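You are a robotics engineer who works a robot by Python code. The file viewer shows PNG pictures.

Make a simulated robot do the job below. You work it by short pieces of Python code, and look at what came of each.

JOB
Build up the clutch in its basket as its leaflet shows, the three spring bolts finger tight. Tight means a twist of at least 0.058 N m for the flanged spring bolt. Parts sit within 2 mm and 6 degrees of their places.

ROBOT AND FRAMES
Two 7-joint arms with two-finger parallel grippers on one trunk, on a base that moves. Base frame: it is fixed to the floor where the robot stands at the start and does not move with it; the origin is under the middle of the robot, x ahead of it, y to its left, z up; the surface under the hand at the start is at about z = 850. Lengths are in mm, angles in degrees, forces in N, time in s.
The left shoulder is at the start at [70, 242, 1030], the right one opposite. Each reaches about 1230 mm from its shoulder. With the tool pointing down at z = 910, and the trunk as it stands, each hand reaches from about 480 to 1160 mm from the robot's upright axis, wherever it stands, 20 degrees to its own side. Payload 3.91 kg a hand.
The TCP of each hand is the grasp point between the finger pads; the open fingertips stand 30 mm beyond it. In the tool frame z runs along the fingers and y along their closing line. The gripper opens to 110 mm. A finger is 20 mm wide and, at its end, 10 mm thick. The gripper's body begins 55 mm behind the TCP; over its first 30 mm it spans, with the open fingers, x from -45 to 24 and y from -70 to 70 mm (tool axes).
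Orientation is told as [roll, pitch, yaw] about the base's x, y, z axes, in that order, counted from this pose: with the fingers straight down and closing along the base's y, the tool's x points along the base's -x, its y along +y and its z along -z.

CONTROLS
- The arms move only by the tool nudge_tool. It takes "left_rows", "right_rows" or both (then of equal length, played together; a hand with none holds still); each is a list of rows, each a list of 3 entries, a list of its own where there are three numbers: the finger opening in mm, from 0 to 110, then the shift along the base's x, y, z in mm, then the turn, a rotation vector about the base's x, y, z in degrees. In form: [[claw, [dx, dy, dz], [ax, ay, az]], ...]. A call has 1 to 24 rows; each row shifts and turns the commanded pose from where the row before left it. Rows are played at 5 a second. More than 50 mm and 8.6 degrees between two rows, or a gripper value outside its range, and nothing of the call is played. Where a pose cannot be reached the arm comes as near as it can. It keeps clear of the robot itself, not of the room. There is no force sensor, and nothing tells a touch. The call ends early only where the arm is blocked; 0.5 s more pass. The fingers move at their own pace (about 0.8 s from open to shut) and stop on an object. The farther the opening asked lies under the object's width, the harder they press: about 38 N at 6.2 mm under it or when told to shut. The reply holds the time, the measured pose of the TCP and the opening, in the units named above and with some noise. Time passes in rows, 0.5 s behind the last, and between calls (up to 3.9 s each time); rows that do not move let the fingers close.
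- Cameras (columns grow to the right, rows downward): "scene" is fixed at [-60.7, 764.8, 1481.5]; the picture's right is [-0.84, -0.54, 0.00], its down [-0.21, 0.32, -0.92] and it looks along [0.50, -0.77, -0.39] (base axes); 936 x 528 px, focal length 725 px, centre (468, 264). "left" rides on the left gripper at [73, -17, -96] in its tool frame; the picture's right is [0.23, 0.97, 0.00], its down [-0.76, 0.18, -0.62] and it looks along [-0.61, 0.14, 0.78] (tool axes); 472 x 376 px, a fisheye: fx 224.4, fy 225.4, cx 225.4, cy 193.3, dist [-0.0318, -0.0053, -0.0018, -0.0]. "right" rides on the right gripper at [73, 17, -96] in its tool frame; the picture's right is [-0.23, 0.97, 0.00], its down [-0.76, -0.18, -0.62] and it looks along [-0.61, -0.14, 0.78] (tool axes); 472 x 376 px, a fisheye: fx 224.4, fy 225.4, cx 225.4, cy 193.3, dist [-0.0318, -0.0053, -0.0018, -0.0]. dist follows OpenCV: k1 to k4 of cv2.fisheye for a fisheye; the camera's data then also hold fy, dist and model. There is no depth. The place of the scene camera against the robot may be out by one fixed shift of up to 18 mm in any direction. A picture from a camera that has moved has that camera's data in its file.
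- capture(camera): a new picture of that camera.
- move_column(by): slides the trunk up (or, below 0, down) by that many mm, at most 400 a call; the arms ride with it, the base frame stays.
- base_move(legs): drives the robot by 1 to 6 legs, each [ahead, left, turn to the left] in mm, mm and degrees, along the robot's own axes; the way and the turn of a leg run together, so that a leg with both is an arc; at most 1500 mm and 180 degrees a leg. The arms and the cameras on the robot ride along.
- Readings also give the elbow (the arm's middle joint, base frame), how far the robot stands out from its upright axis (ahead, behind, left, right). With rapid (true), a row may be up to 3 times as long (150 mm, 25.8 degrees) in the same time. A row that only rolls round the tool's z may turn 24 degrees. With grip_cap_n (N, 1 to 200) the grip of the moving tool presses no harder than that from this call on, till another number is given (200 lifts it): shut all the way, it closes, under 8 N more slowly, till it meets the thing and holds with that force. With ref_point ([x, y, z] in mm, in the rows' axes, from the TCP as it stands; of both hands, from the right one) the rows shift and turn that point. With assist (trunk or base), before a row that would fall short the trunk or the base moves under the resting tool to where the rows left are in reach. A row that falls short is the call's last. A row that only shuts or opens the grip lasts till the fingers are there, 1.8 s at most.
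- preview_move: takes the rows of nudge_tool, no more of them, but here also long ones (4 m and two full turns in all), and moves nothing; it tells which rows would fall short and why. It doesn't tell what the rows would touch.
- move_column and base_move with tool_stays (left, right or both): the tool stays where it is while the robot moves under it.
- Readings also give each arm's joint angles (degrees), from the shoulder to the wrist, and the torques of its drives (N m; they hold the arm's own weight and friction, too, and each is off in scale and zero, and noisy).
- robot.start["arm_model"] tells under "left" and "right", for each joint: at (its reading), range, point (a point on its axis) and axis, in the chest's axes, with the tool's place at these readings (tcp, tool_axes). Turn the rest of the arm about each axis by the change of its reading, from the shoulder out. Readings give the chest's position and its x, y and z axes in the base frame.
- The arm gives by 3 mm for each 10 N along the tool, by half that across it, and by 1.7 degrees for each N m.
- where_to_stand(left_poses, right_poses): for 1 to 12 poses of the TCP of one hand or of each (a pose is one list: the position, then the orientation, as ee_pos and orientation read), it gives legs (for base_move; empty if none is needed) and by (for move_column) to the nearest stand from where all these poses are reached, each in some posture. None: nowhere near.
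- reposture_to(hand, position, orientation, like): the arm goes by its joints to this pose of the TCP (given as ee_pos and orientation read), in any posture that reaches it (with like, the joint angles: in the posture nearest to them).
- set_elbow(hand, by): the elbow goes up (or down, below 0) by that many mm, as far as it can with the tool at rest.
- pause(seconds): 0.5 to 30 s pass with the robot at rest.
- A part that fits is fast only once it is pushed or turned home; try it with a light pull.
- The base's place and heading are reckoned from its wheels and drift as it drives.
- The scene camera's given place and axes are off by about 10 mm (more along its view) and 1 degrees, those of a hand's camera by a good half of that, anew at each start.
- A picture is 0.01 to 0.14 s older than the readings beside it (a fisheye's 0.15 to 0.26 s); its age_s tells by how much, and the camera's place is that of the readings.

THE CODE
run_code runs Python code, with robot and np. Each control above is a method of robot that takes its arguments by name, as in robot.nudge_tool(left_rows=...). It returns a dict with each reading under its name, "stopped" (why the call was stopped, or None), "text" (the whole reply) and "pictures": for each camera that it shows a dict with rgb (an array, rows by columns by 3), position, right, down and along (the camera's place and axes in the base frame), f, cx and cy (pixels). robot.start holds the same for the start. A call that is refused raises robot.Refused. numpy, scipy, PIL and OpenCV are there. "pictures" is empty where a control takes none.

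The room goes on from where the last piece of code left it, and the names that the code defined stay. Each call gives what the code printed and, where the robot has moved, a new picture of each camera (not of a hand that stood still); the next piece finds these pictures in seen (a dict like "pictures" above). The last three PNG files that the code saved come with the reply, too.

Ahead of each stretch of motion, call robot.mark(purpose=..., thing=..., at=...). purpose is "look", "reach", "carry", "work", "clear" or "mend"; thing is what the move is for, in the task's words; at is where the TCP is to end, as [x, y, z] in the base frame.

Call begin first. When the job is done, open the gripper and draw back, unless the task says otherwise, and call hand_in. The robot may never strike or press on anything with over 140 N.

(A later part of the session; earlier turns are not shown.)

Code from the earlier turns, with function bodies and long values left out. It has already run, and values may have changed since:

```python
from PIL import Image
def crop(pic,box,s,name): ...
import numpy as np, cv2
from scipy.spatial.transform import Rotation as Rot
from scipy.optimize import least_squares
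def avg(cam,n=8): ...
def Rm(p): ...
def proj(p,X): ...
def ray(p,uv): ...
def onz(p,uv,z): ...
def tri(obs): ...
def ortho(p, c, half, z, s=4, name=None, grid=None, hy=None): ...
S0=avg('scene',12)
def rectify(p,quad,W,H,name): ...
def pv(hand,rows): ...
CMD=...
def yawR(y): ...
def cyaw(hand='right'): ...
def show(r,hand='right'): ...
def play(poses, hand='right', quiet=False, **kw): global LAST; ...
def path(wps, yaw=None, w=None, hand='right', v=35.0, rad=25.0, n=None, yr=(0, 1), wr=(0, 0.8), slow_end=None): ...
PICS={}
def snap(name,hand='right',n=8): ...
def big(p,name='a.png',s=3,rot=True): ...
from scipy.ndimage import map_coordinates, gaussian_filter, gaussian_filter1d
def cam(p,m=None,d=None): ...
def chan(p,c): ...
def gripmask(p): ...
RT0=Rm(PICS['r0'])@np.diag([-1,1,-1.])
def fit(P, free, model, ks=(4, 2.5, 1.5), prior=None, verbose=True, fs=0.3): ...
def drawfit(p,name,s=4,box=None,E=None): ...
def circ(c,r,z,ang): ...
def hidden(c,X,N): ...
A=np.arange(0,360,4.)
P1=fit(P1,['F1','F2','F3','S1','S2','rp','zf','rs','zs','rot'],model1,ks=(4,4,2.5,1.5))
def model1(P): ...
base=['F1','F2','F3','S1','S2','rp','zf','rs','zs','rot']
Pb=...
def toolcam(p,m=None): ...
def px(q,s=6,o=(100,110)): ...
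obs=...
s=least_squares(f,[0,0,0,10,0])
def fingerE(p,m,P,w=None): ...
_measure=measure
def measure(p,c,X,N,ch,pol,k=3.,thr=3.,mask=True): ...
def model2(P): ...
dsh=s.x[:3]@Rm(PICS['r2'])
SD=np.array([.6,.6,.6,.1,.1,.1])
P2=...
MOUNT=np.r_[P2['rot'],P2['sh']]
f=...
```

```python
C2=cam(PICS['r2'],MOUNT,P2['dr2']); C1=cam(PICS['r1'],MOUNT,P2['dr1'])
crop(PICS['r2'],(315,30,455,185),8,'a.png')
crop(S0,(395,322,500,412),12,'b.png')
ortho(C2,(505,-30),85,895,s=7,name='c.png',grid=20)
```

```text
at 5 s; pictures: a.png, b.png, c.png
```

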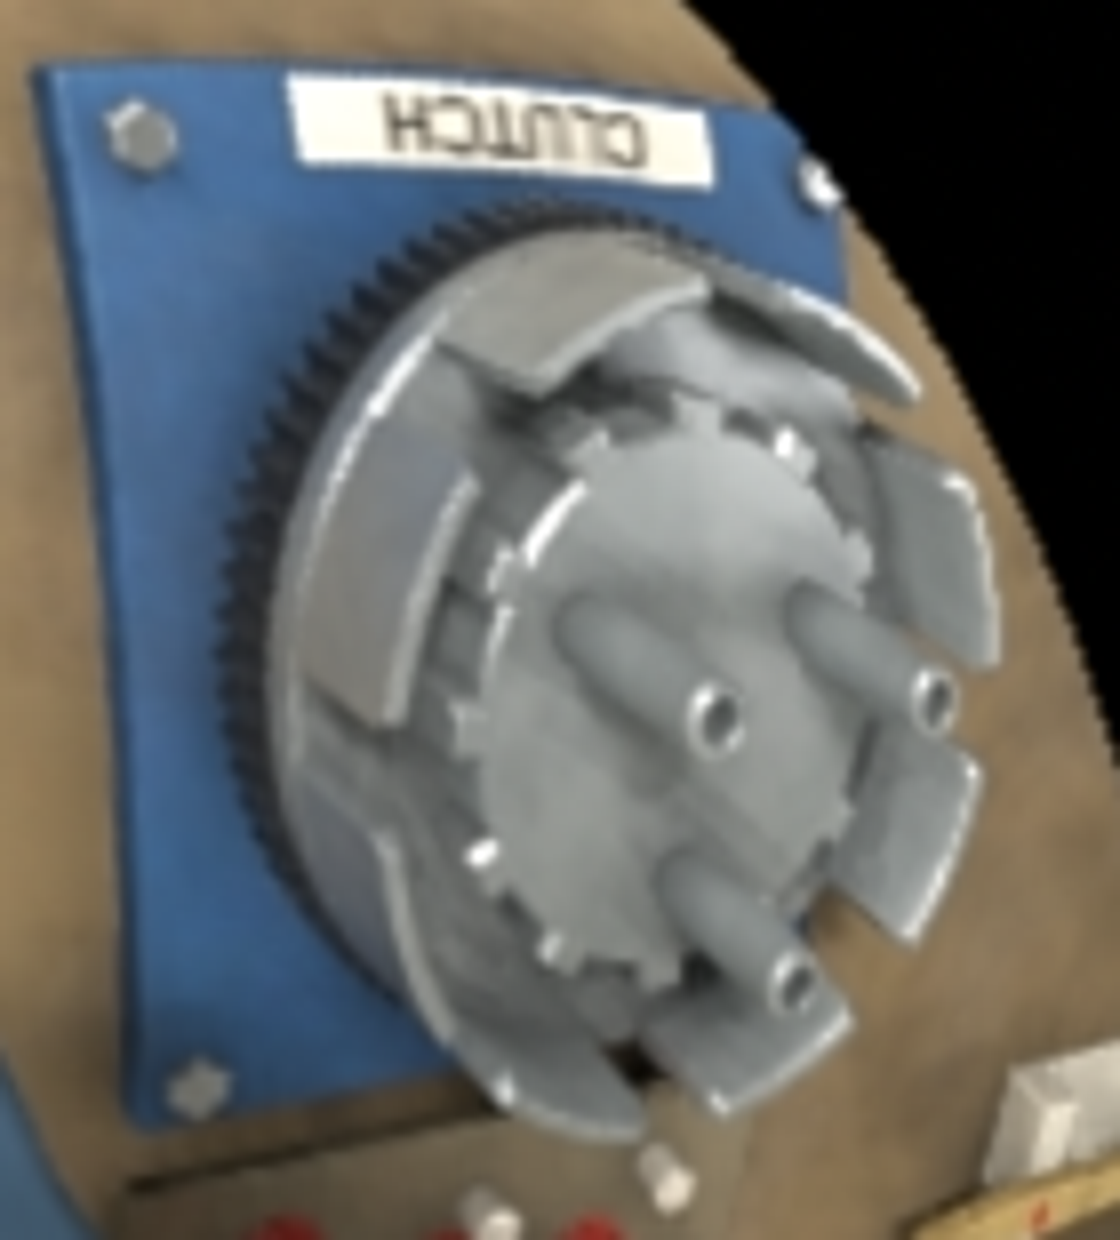

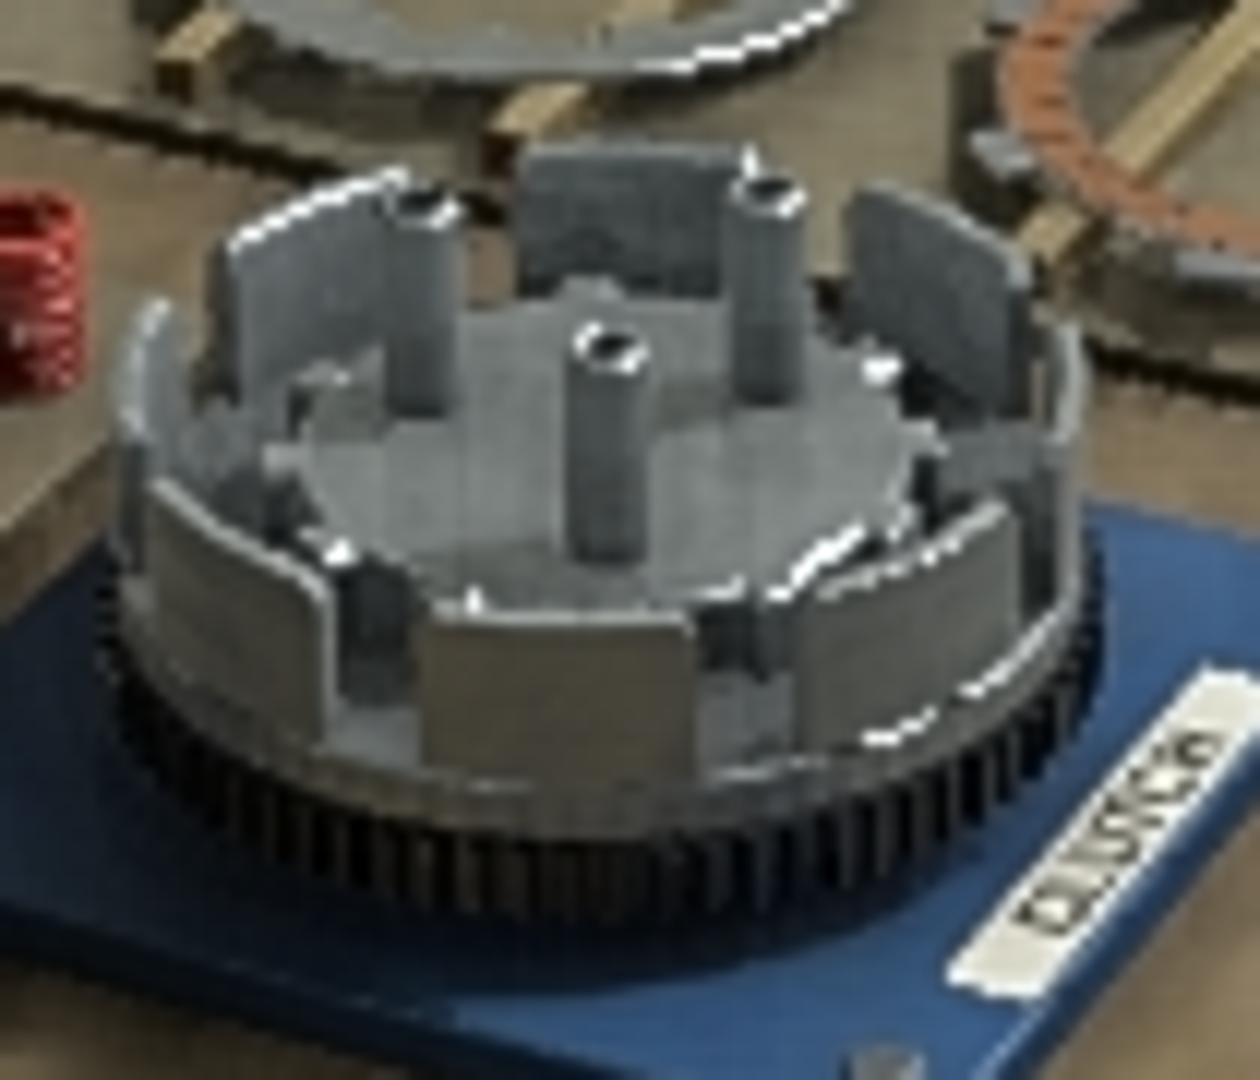

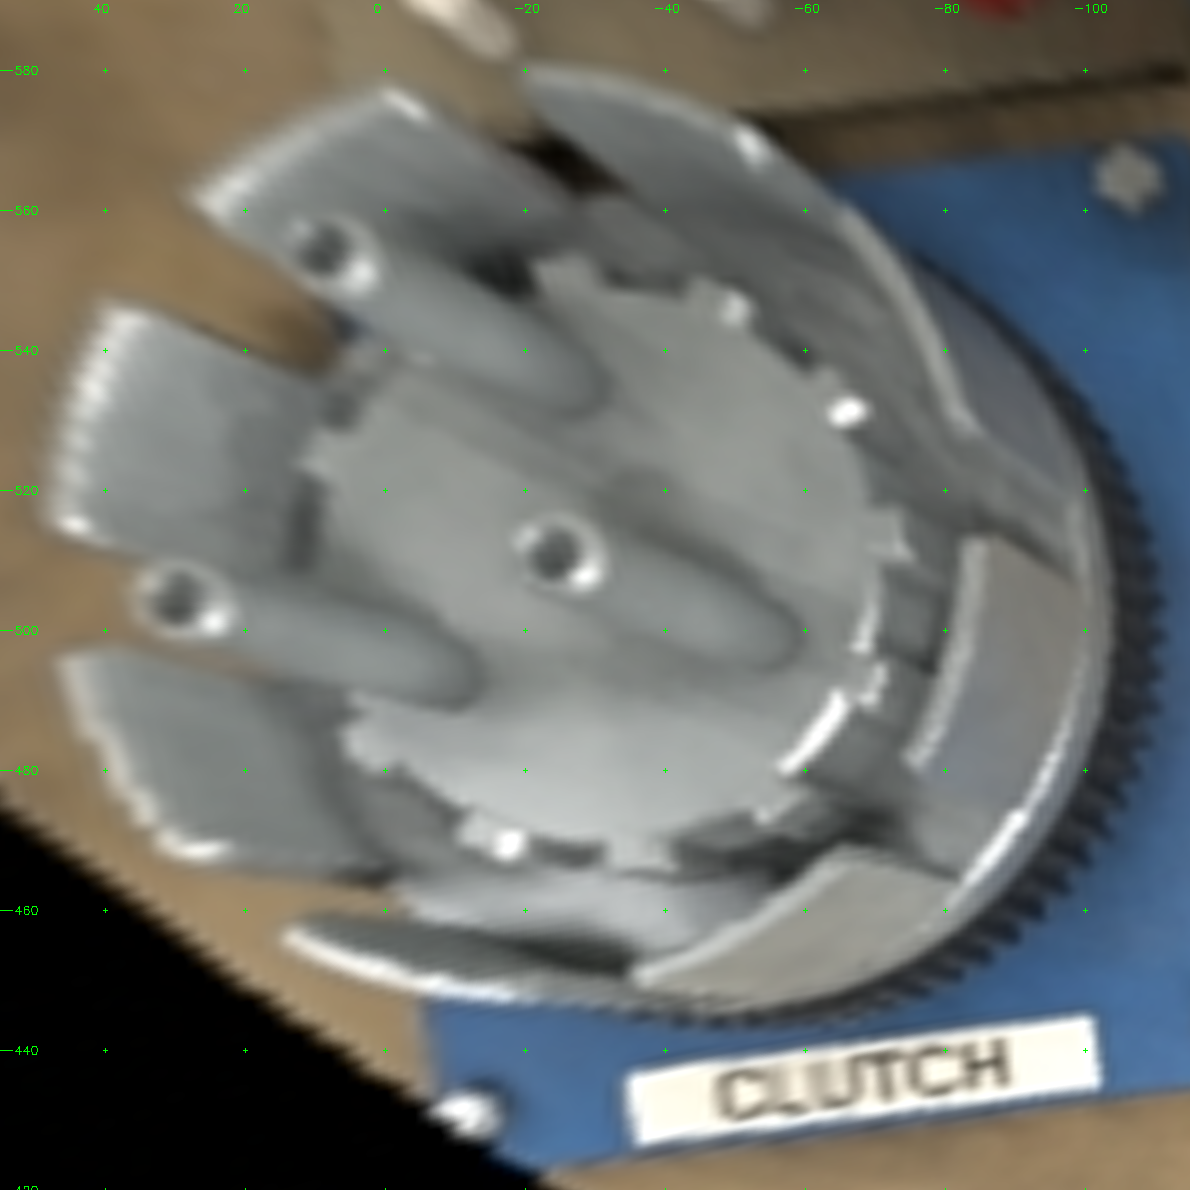

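```python
Z6=np.zeros(6)
def ringsE(p,c,P,F=('F1','F2','F3'),S=('S1','S2')):
    E=[]
    for k in F:
        X,N=circ(P[k],P['rp'][1],P['zf'],A); E.append((p,c,X,N,'redlin',-1))
        X,N=circ(P[k],P['rp'][0],P['zf'],A); E.append((p,c,X,-N,'redlin',-1))
    for k in S:
        X,N=circ(P[k],P['rs'],P['zs'],A); E.append((p,c,X,N,'bluelin',-1,hidden(c,X,N)))
    return E
# rough start for scene
so={'F1':(510.5,330),'F2':(473,286),'F3':(562.5,272.5),'S1':(440,315),'S2':(538,299)}
s=least_squares(lambda d:np.r_[np.concatenate([proj(cam(S0,Z6,d),[*P2[k],865])-so[k] for k in so]),d/np.array([20,20,20,2,2,2])],np.zeros(6)); print(s.x,np.round(s.fun,1))
Ps=fit(dict(P2,ds=s.x),['ds'],lambda P:ringsE(S0,cam(S0,Z6,P['ds']),P),ks=(2,1.5,1.5),prior=lambda Q:Q['ds']/np.array([15,15,15,1,1,1]))
CS=cam(S0,Z6,Ps['ds'])
for nm,a,b in (('A',(716,716),(768,195)),('B',(934,699),(609,347)),('C',(795,982),(423,207))):
    print(nm,tri([(C2,px(a,8,(315,30))),(CS,px(b,12,(395,322)))]))
print('screw',tri([(C2,px((143,136),8,(315,30))),(CS,px((874,629),4.5,(310,230)))]))
print('screw',tri([(C2,px((820,186),8,(315,30))),(CS,px((713,816),4.5,(310,230)))]))
print('screw',tri([(C2,px((198,1086),8,(315,30))),(C1,px((1131,214),3,(0,0)))]))
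drawfit(S0,'a.png',6,(380,230,620,400))
```

```text
[ 4.51682564  3.17867804 -5.831107    0.52876021 -0.15910989 -0.08605391] [-0.4  0.2  0.1  0.1 -0.1 -0.1  0.2 -0.1  0.2 -0.   0.2  0.2 -0.3  0.3
 -0.1 -0. ]
n 634 mad px 0.302
   ds [  6.81   6.32 -16.01   0.17  -0.12  -0.19] +- [0.78 0.57 0.93 0.03 0.03 0.03]
A (array([498.39205439, -54.95058517, 924.56917677]), [array([0.1, 0.2]), array([0.1, 0.1])])
B (array([492.87246421, -10.59225928, 925.03579222]), [array([0.1, 0.2]), array([0.1, 0.1])])
C (array([534.02794368, -27.91951262, 924.95035857]), [array([0., 0.]), array([0., 0.])])
screw (array([ 445.08368051, -104.1842948 ,  860.41709837]), [array([-0.1, -0.2]), array([-0.1, -0. ])])
screw (array([429.82310952,  24.97001682, 861.10154505]), [array([-0., -0.]), array([-0., -0.])])
screw (array([587.29143863, -87.72867134, 861.93724979]), [array([0.1, 0.1]), array([-0.1, -0. ])])
at 5 s; pictures: a.png
```

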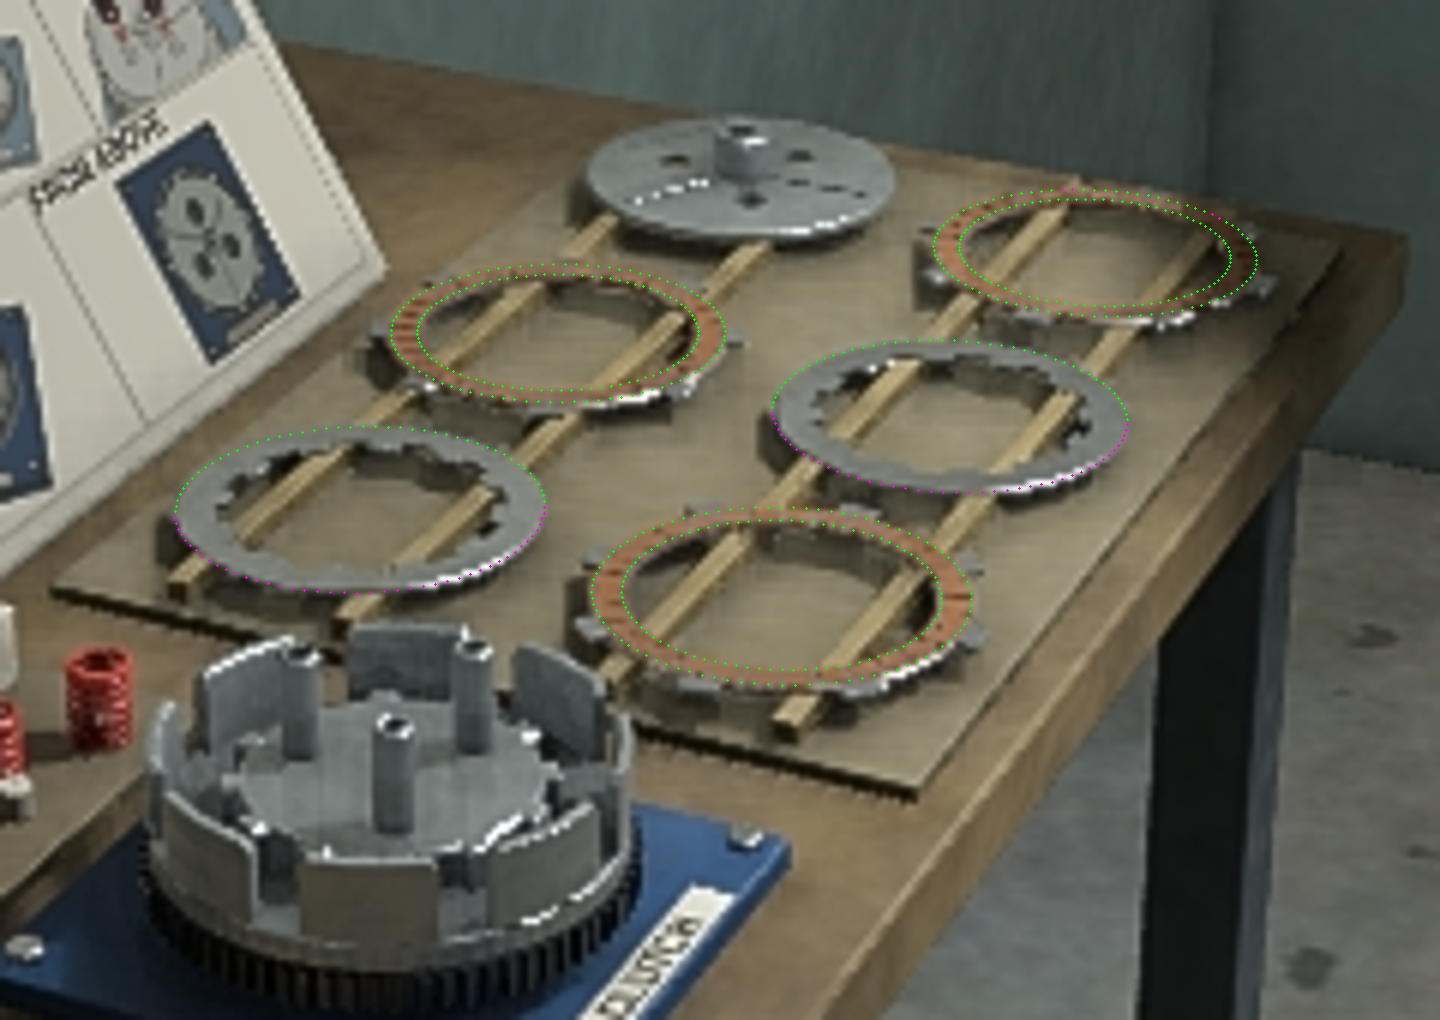

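```python
def rotz(X,a):
    a=np.radians(a); c,s=np.cos(a),np.sin(a); X=np.asarray(X,float)
    return np.stack([c*X[...,0]-s*X[...,1],s*X[...,0]+c*X[...,1],X[...,2]],-1)
def rep(X,N,n,a0,c):
    return np.concatenate([rotz(X,a0+360/n*i) for i in range(n)])+[c[0],c[1],0],np.concatenate([rotz(N,a0+360/n*i) for i in range(n)])
def toothpts(r0,r1,hw,z,nside=2,ntip=4,sign=1):
    # a tooth along +x between r0 (root) and r1 (tip), half width hw ; outward normals
    xs=r0+(r1-r0)*np.linspace(.3,.7,nside)
    X=[[x,s*hw,z] for s in(1,-1) for x in xs]+[[r1,y,z] for y in np.linspace(-.6,.6,ntip)*hw]
    N=[[0,s,0] for s in(1,-1) for x in xs]+[[sign,0,0]]*ntip
    return np.array(X,float),np.array(N,float)
def basket_pts(P):
    c=P['B']; a=P['aB']; out={}
    an=22.5+np.linspace(-12,12,8)
    X,N=circ((0,0),P['rw'][1],P['zw'],an); out['wo']=rep(X,N,8,a,c)
    X,N=circ((0,0),P['rw'][0],P['zw'],an); out['wi']=rep(X,-N,8,a,c)
    rm=np.sqrt(((P['rw'][0]+P['rw'][1])/2)**2-P['hs']**2)
    X=np.array([[rm+d,s*P['hs'],P['zw']] for s in(1,-1) for d in(-.4,.4)]); N=np.array([[0,-s,0.] for s in(1,-1) for d in(0,1)]); out['ws']=rep(X,N,8,a,c)
    X,N=toothpts(P['rh'][0],P['rh'][1],P['hh'],P['zh']); out['ht']=rep(X,N,12,P['aH'],c)
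    X,N=circ((0,0),P['rh'][0],P['zh'],15+np.linspace(-6,6,4)); out['hr']=rep(X,N,12,P['aH'],c)
    X,N=circ((P['rpost'],0),P['rq'][0],P['zp'],np.arange(0,360,30.)); out['pi']=rep(X,-N,3,P['aP'],c)
    X,N=circ((P['rpost'],0),P['rq'][1],P['zp'],np.arange(0,360,20.)); out['po']=rep(X,N,3,P['aP'],c)
    return out
PB=dict(B=[508.4,-31.15],aB=7.,aH=7.,aP=7.,rw=[61.5,64.5],zw=907.,hs=8.5,rh=[38.5,43],hh=4.,zh=896.,rpost=25.8,rq=[2.8,5.2],zp=925.)
PB={k:np.array(v,float) for k,v in PB.items()}
def basketE(p,c,P,keys=None):
    return [(p,c,X,N,'gray',(-1 if k=='pi' else 0)) for k,(X,N) in basket_pts(P).items() if keys is None or k in keys]
drawfit(PICS['r2'],'a.png',8,(315,30,455,185),E=basketE(PICS['r2'],C2,PB))
drawfit(S0,'b.png',12,(395,322,500,412),E=basketE(S0,CS,PB))
ortho(C2,P2['F1'],75,865,s=8,name='c.png',grid=20)
```

```text
at 5 s; pictures: a.png, b.png, c.png
```

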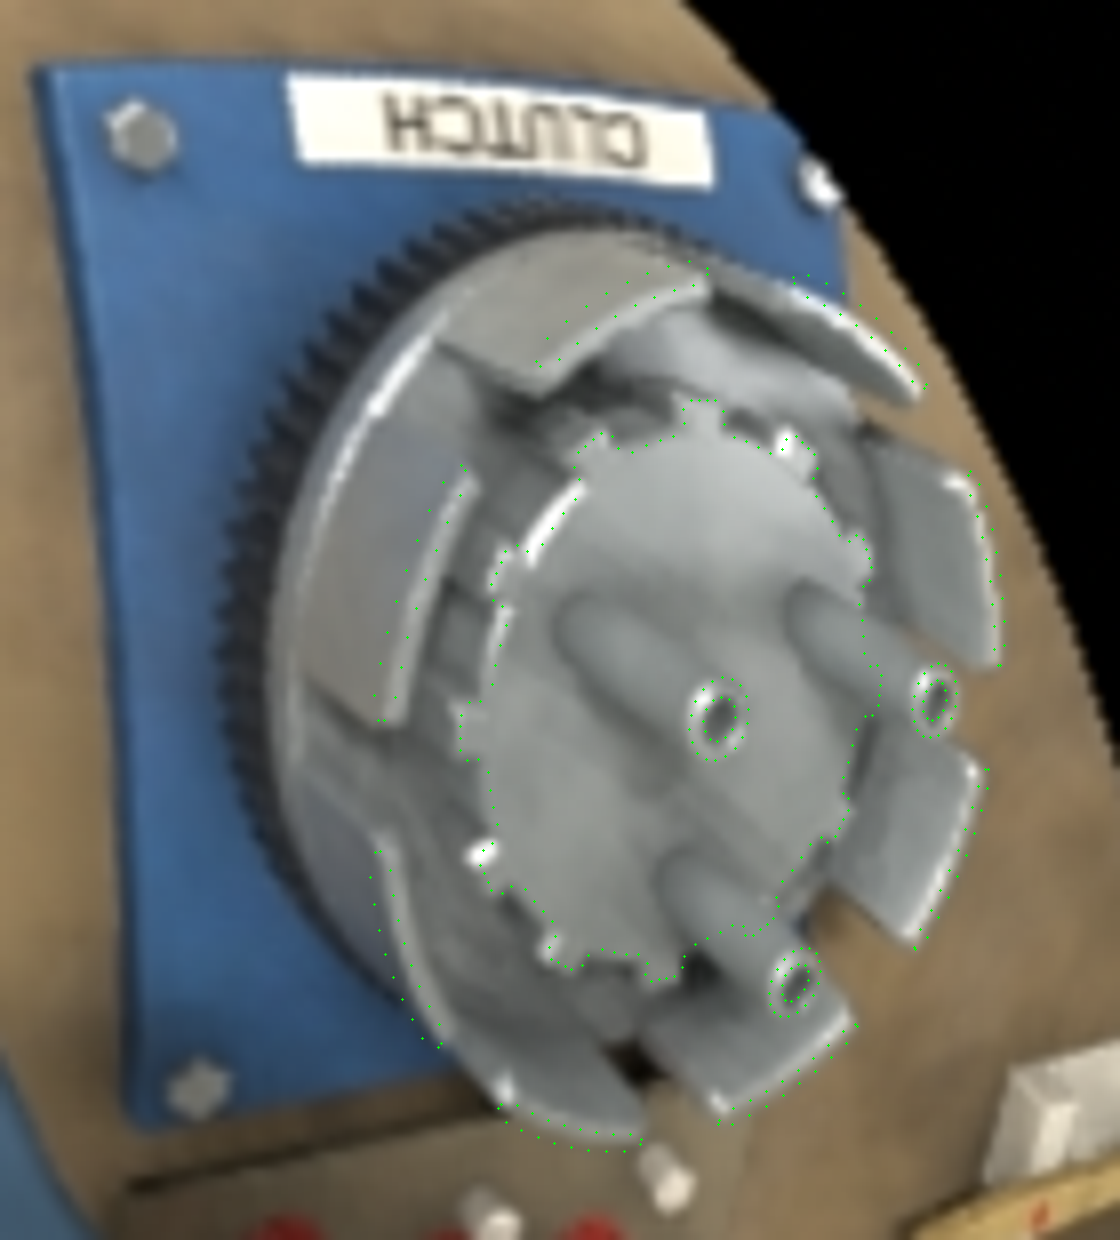

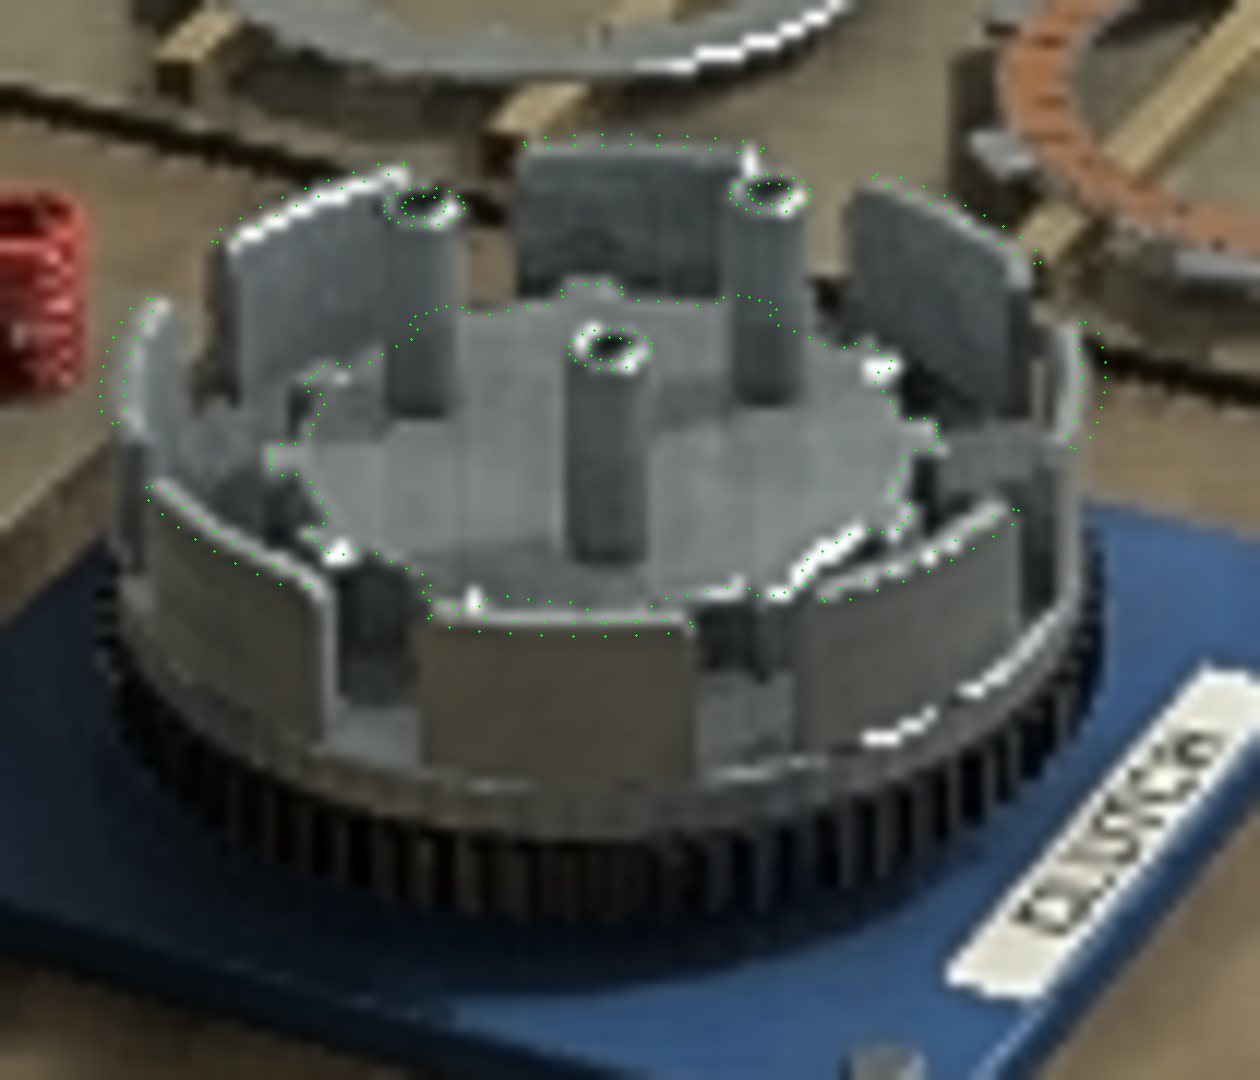

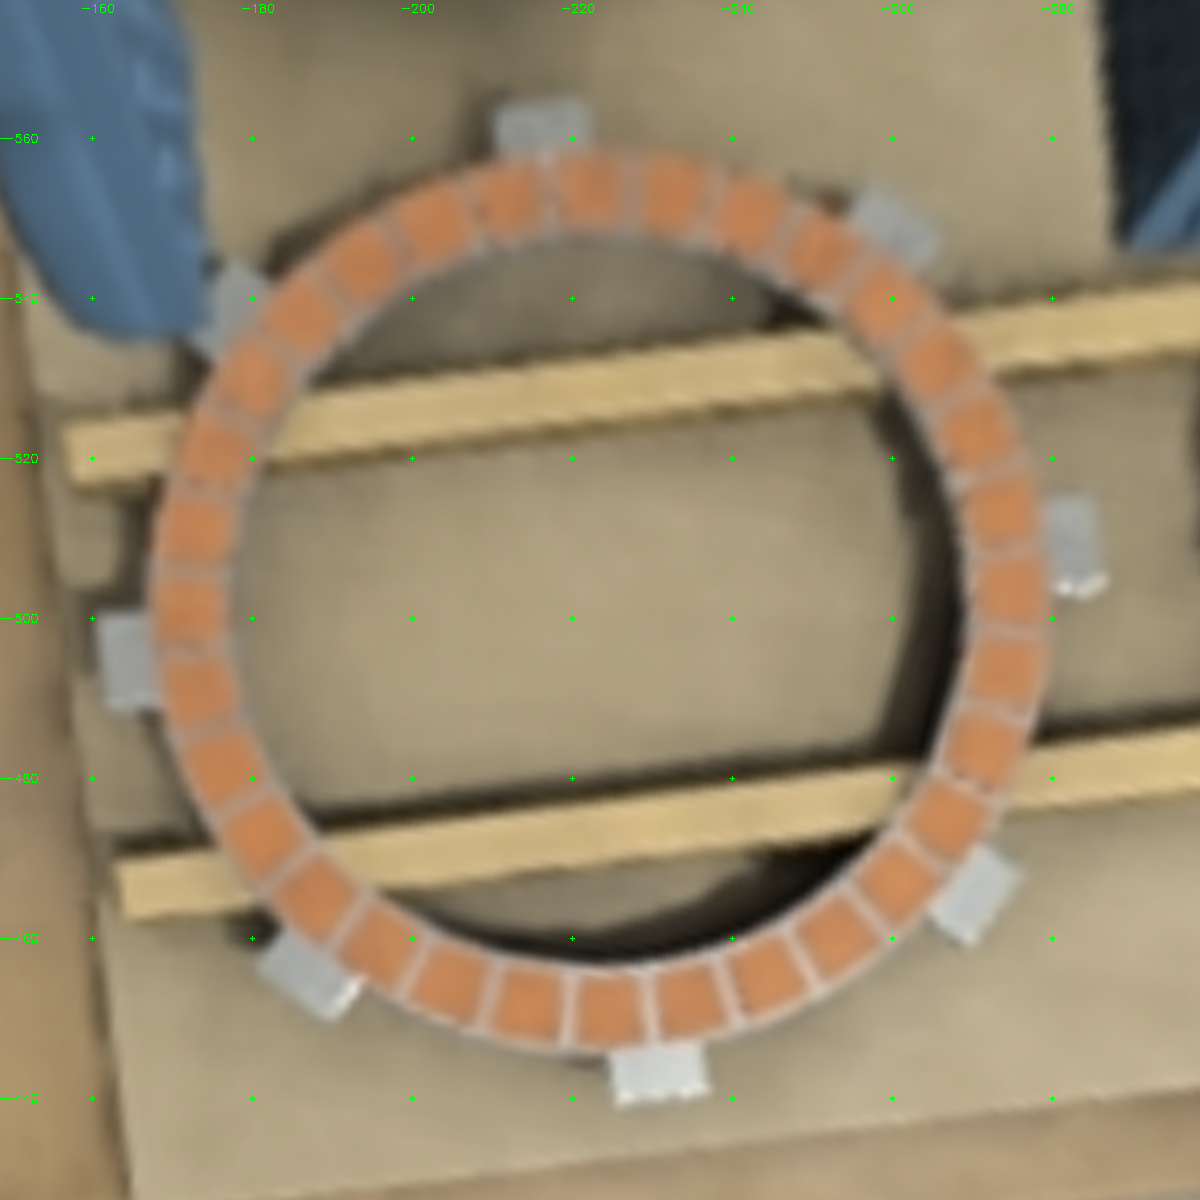

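```python
def basketE(p,c,P,keys=None):
    return [(p,c,X,N,'gray',-1) for k,(X,N) in basket_pts(P).items() if keys is None or k in keys]
PB['rw']=np.array([59.3,62.3]); PB['hs']=np.array(8.)
PB=fit(PB,['B','aB','aH','aP','rw','zw','hs','rh','hh','zh','rpost','rq','zp'],lambda P:basketE(PICS['r2'],C2,P)+basketE(S0,CS,P),ks=(1.5,1.,1.))
drawfit(PICS['r2'],'a.png',8,(315,30,455,185))
def tabsE(p,c,ctr,a,z,P):
    X,N=toothpts(P['rt'][0],P['rt'][1],P['ht'],z); X,N=rep(X,N,8,a,ctr); X=X.copy(); X[:,2]-=np.where(hidden(c,X,N),0,P['tf'])
    return [(p,c,X,N,'bluelin',-1)]
def teethE(p,c,ctr,a,z,P):
    X,N=toothpts(P['rk'][0],P['rk'][1],P['hk'],z,sign=-1); X,N=rep(X,N,12,a,ctr); X[:,2]-=np.where(hidden(c,X,N),0,P['ts'])
    X2,N2=circ((0,0),P['rk'][0],z,15+np.linspace(-5,5,4)); X2,N2=rep(X2,-N2,12,a,ctr); X2[:,2]-=np.where(hidden(c,X2,N2),0,P['ts'])
    X3,N3=circ(ctr,P['rs'],z,A); X3[:,2]-=np.where(hidden(c,X3,N3),0,P['ts'])
    return [(p,c,X,N,'bluelin',-1),(p,c,X2,N2,'bluelin',-1),(p,c,X3,N3,'bluelin',-1)]
P3=dict(P2,rt=[56.5,63],ht=6.,tf=2.5,rk=[44.5,40.5],hk=5.5,ts=2.,aF1=6.8,aF2=-14.,aF3=6.8,aS1=-8.,aS2=2.)
def model3(P):
    E=[]
    for p,c in ((PICS['r1'],C1),(PICS['r2'],C2)):
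        for k in ('F1','F2','F3'): E+=tabsE(p,c,P[k],P['a'+k],P['zf']-.3,P)
        for k in ('S1','S2'): E+=teethE(p,c,P[k],P['a'+k],P['zs'],P)
    return E
P3=fit(P3,['aF1','aF2','aF3','aS1','aS2'],model3,ks=(3,2))
P3=fit(P3,['aF1','aF2','aF3','aS1','aS2','rt','ht','tf','rk','hk','ts','S1','S2','zs','rs'],model3,ks=(2,1.5),prior=lambda Q:[(Q['rt'][0]-56.5)*10])
drawfit(PICS['r1'],'b.png',5,(40,0,360,180));drawfit(PICS['r2'],'c.png',5,(40,30,340,250))
```

```text
n 676 mad px 0.295
   B [508.62 -31.44] +- [0.04 0.04]
   aB 7.08 +- [0.09]
   aH 7.07 +- [0.11]
   aP 7.12 +- [0.16]
   rw [59.06 62.41] +- [0.06 0.06]
   zw 906.76 +- [0.05]
   hs 7.9 +- [0.09]
   rh [39.89 43.75] +- [0.08 0.07]
   hh 4.24 +- [0.08]
   zh 895.59 +- [0.06]
   rpost 25.95 +- [0.07]
   rq [2.74 5.44] +- [0.07 0.08]
   zp 925.32 +- [0.06]
n 874 mad px 0.362
   aF1 6.96 +- [0.07]
   aF2 -15.93 +- [0.11]
   aF3 5.77 +- [0.15]
   aS1 -4.48 +- [0.21]
   aS2 3.44 +- [0.16]
n 869 mad px 0.298
   aF1 6.96 +- [0.06]
   aF2 -15.95 +- [0.09]
   aF3 5.76 +- [0.12]
   aS1 -4.72 +- [0.16]
   aS2 3.27 +- [0.1]
   rt [56.5  63.12] +- [0.1  0.05]
   ht 6.02 +- [0.05]
   tf 1.93 +- [0.18]
   rk [44.69 40.61] +- [0.07 0.06]
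   hk 5.16 +- [0.07]
   ts 0.89 +- [0.2]
   S1 [ 641.2  -206.45] +- [0.08 0.06]
   S2 [ 519.5  -362.28] +- [0.05 0.07]
   zs 863.45 +- [0.14]
   rs 56.65 +- [0.05]
at 5 s; pictures: a.png, b.png, c.png
```

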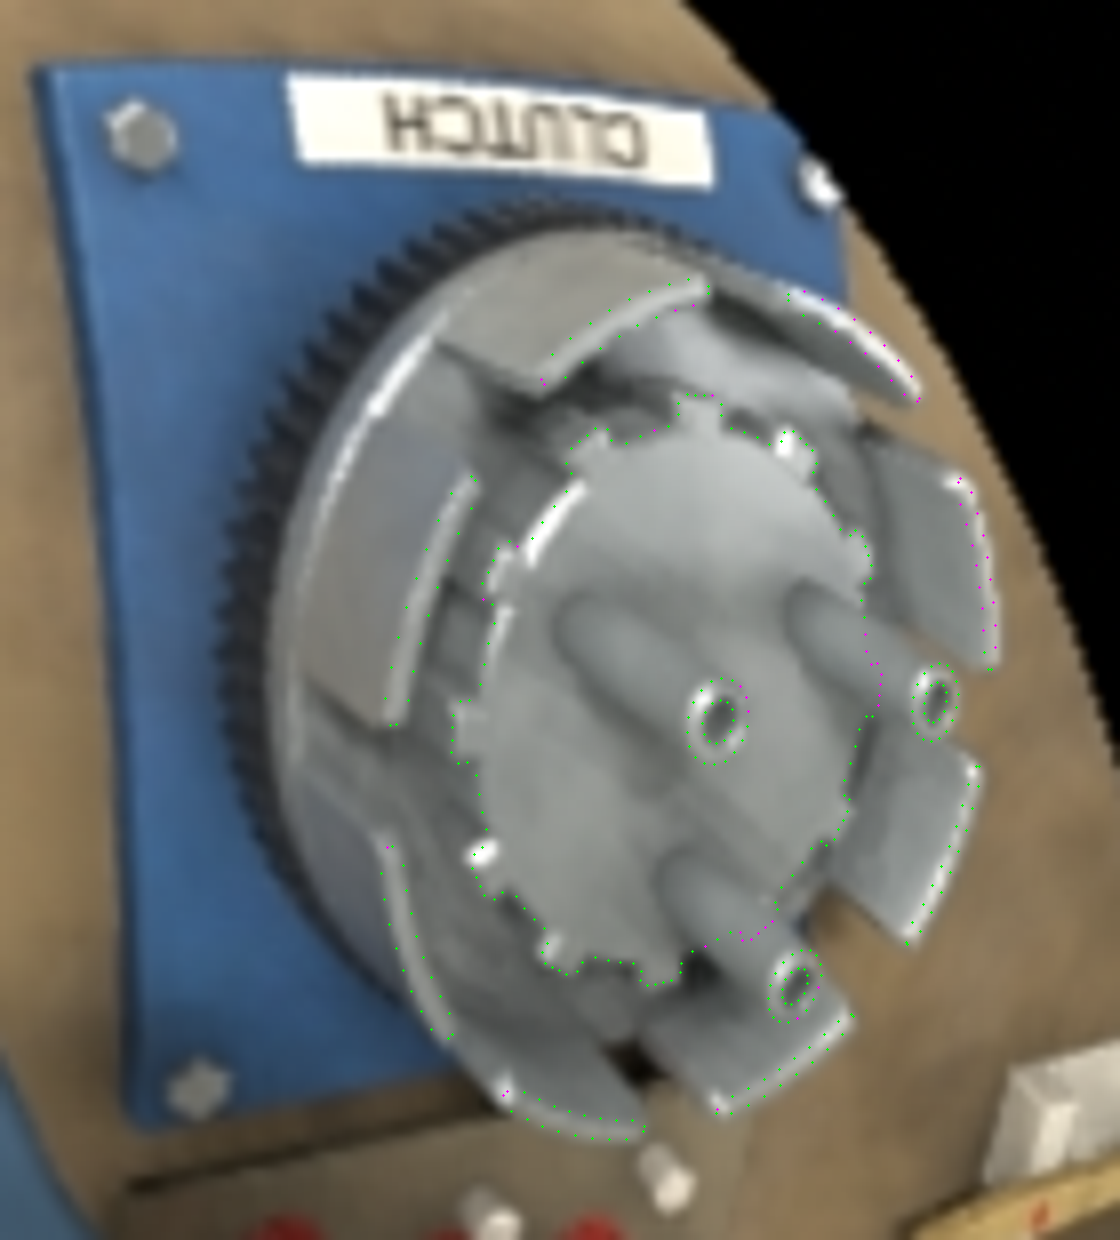

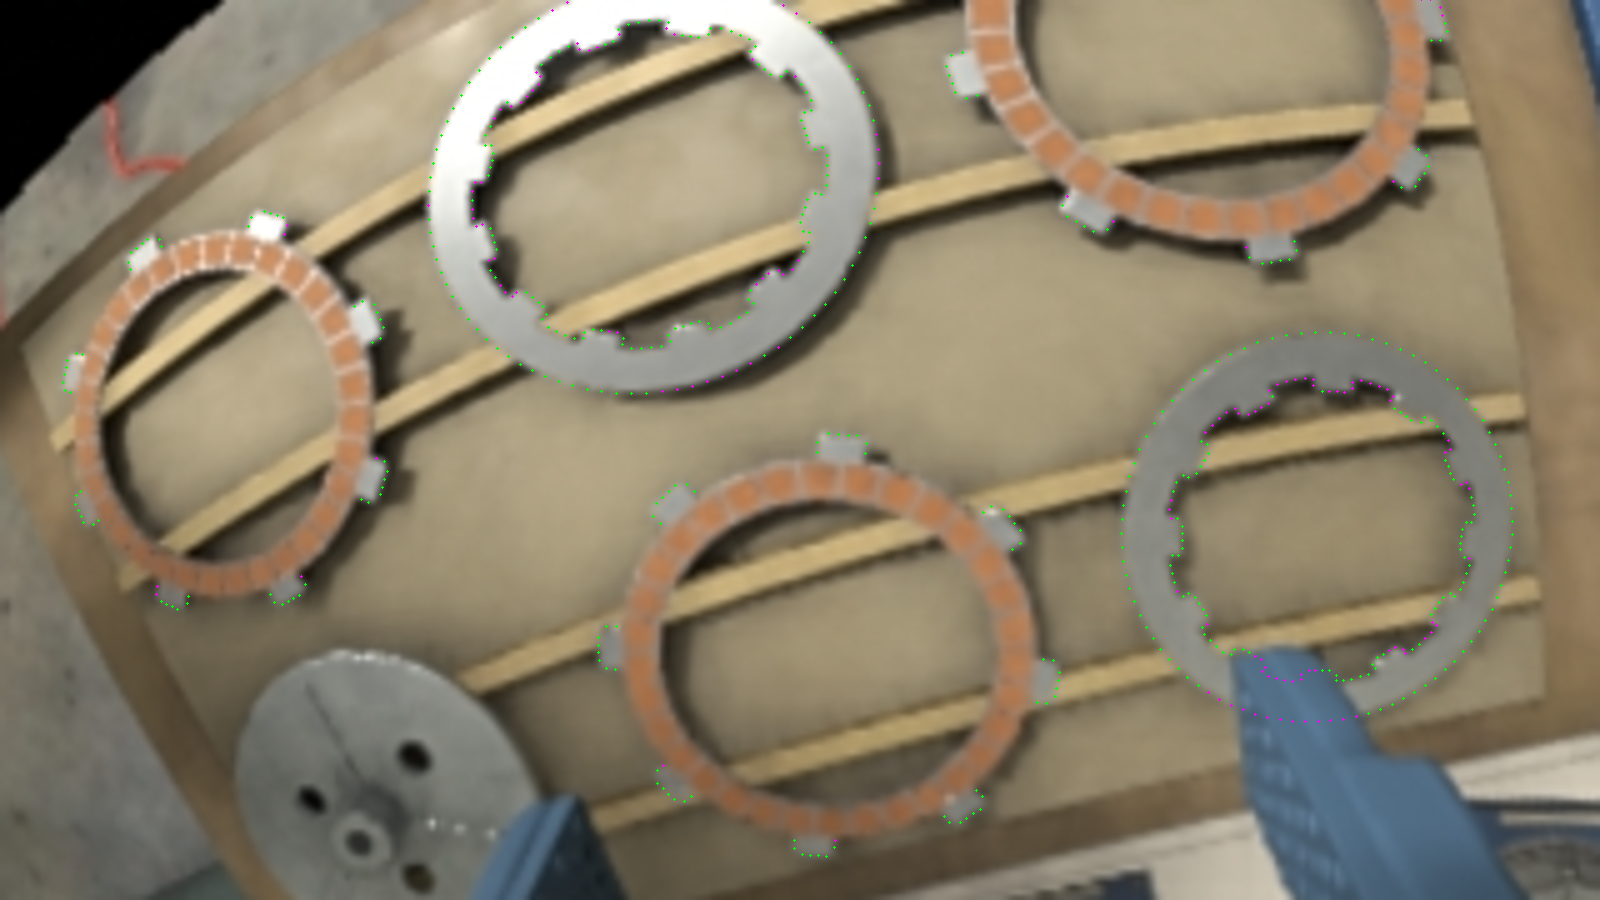

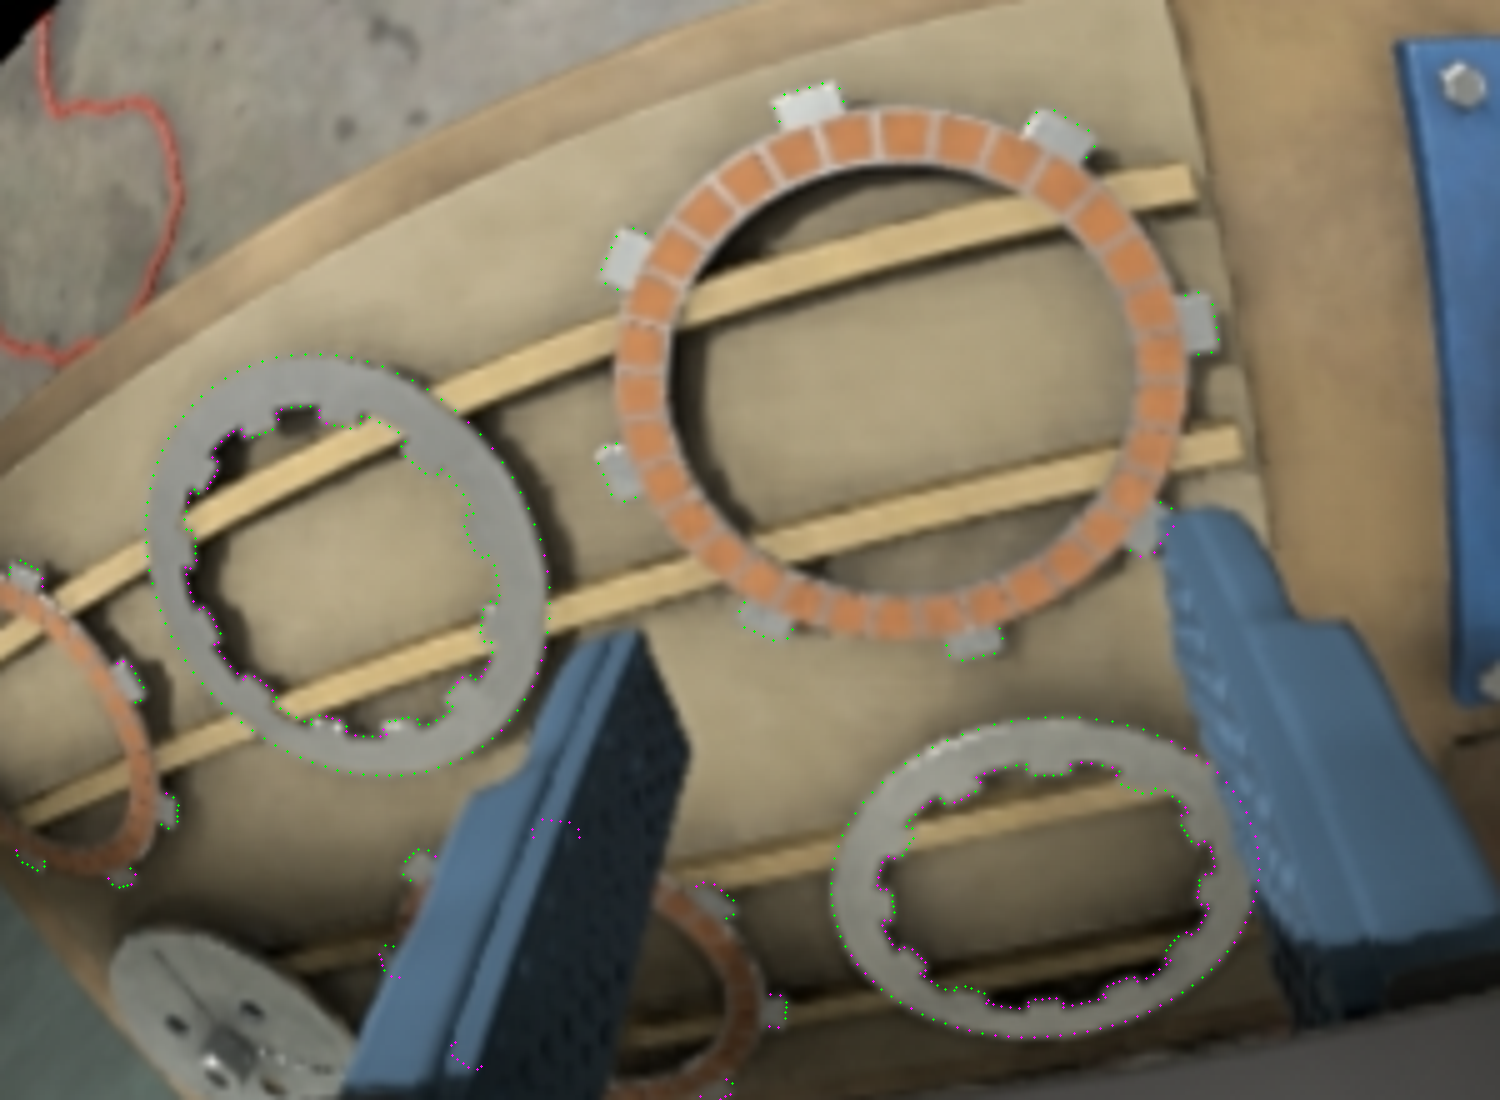

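```python
W=dict(P3); W.update(PB)
def toolpose(c):
    tc=toolcam(c); Rt=Rm(c).T@Rm(tc); pos=c['position']-Rt@tc['position']
    e=Rot.from_matrix(Rt@np.diag([-1,1,-1.])).as_euler('xyz',degrees=True); return pos,e,Rt
def fricE(p,c,ctr,a,z,P=None):
    P=P or W; E=[]
    X,N=circ(ctr,P['rp'][1],z,A); E.append((p,c,X,N,'redlin',-1))
    X,N=circ(ctr,P['rp'][0],z,A); E.append((p,c,X,-N,'redlin',-1))
    return E+tabsE(p,c,ctr,a,z-.3,P)
def thingsE(p,c,things,P=None):
    P=P or W; E=[]
    for k in things:
        if k[0]=='F': E+=fricE(p,c,P[k],P['a'+k],P['zf'],P)
        elif k[0]=='S': E+=teethE(p,c,P[k],P['a'+k],P['zs'],P)
        elif k=='B': E+=basketE(p,c,P)
        elif k=='Bin': E+=basketE(p,c,P,('ht','hr','pi','po'))
        elif k=='Bp': E+=basketE(p,c,P,('pi','po'))
        elif k=='Bw': E+=basketE(p,c,P,('wi','wo','ws'))
    return E
def locate(p,things,ks=(3,2,1.2),verbose=False,sd=SD*np.array([2,2,2,1,1,1.5])):
    Q=fit(dict(d=np.zeros(6)),['d'],lambda Q:thingsE(p,cam(p,MOUNT,Q['d']),things),ks=ks,prior=lambda Q:Q['d']/sd,verbose=verbose)
    p['d']=Q['d']; p['c']=c=cam(p,MOUNT,Q['d']); pos,e,_=toolpose(c); p['tp']=pos; p['te']=e
    print('d',np.round(Q['d'],2),'tool',np.round(pos,2),np.round(e,2),'true-cmd',np.round(pos-p['cmd'],2),round(e[2]-p['cyaw'],2),'true-read',np.round(pos-p['ee'],2))
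    return pos,e
_path=path
def path(*a,**k):
    out=_path(*a,**k); w=CMD[k.get('hand','right')]['w']; wend=out[-1][2]; res=[]
    for P_,Y_,W_ in out:
        if abs(W_-wend)<3.2: W_=wend
        if abs(W_-w)>=3.2 or W_==wend: w=W_
        res.append((P_,Y_,w))
    return res
locate(PICS['r1'],['F1','F2','F3','S1','S2']); pos,e=locate(PICS['r2'],['F1','F2','F3','S1','S2','B'])
off=pos-PICS['r2']['cmd']
r=play(path([np.r_[W['F1'],912]-off*[.5,.5,.7]],yaw=7,v=30))
p=snap('r3'); locate(p,['F1'],verbose=True); drawfit(p,'a.png',3)
```

```text
d [ 0.65 -1.04 -0.53 -0.08  0.09 -0.11] tool [ 609.3  -310.56 1055.8 ] [-0.08  0.    3.19] true-cmd [-0.7  -0.56  0.8 ] 0.19 true-read [ 0.4  -2.36 -1.  ]
d [-0.45  0.72  0.68 -0.08  0.07 -0.01] tool [ 504.16 -220.14  988.58] [-0.   -0.07  4.91] true-cmd [-0.84 -0.14  3.58] -0.09 true-read [-0.04  1.16  0.38]
t 6.4 stop None pos [502.8, -222.2, 912.7] ori [0.1, 0.3, 6.6] w 62.3 | cmd [ 502.77 -223.37  909.49] 7.0
   q [102.8, 61.8, -92.8, 139.5, -79.8, 90.9, -109.1] tau [30.26, -5.17, 18.67, -1.96, 0.28, -0.03, -0.07] chest [7.9, -0.5, 1030.0]
n 196 mad px 0.217
   d [-0.87 -1.42  4.82 -0.08  0.05 -0.09] +- [0.14 0.19 0.11 0.07 0.06 0.04]
d [-0.87 -1.42  4.82 -0.08  0.05 -0.09] tool [ 502.01 -223.43  917.79] [0.04 0.18 6.7 ] true-cmd [-0.76 -0.07  8.29] -0.3 true-read [-0.79 -1.23  5.09]
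at 6 s; pictures: scene, right, a.png
```

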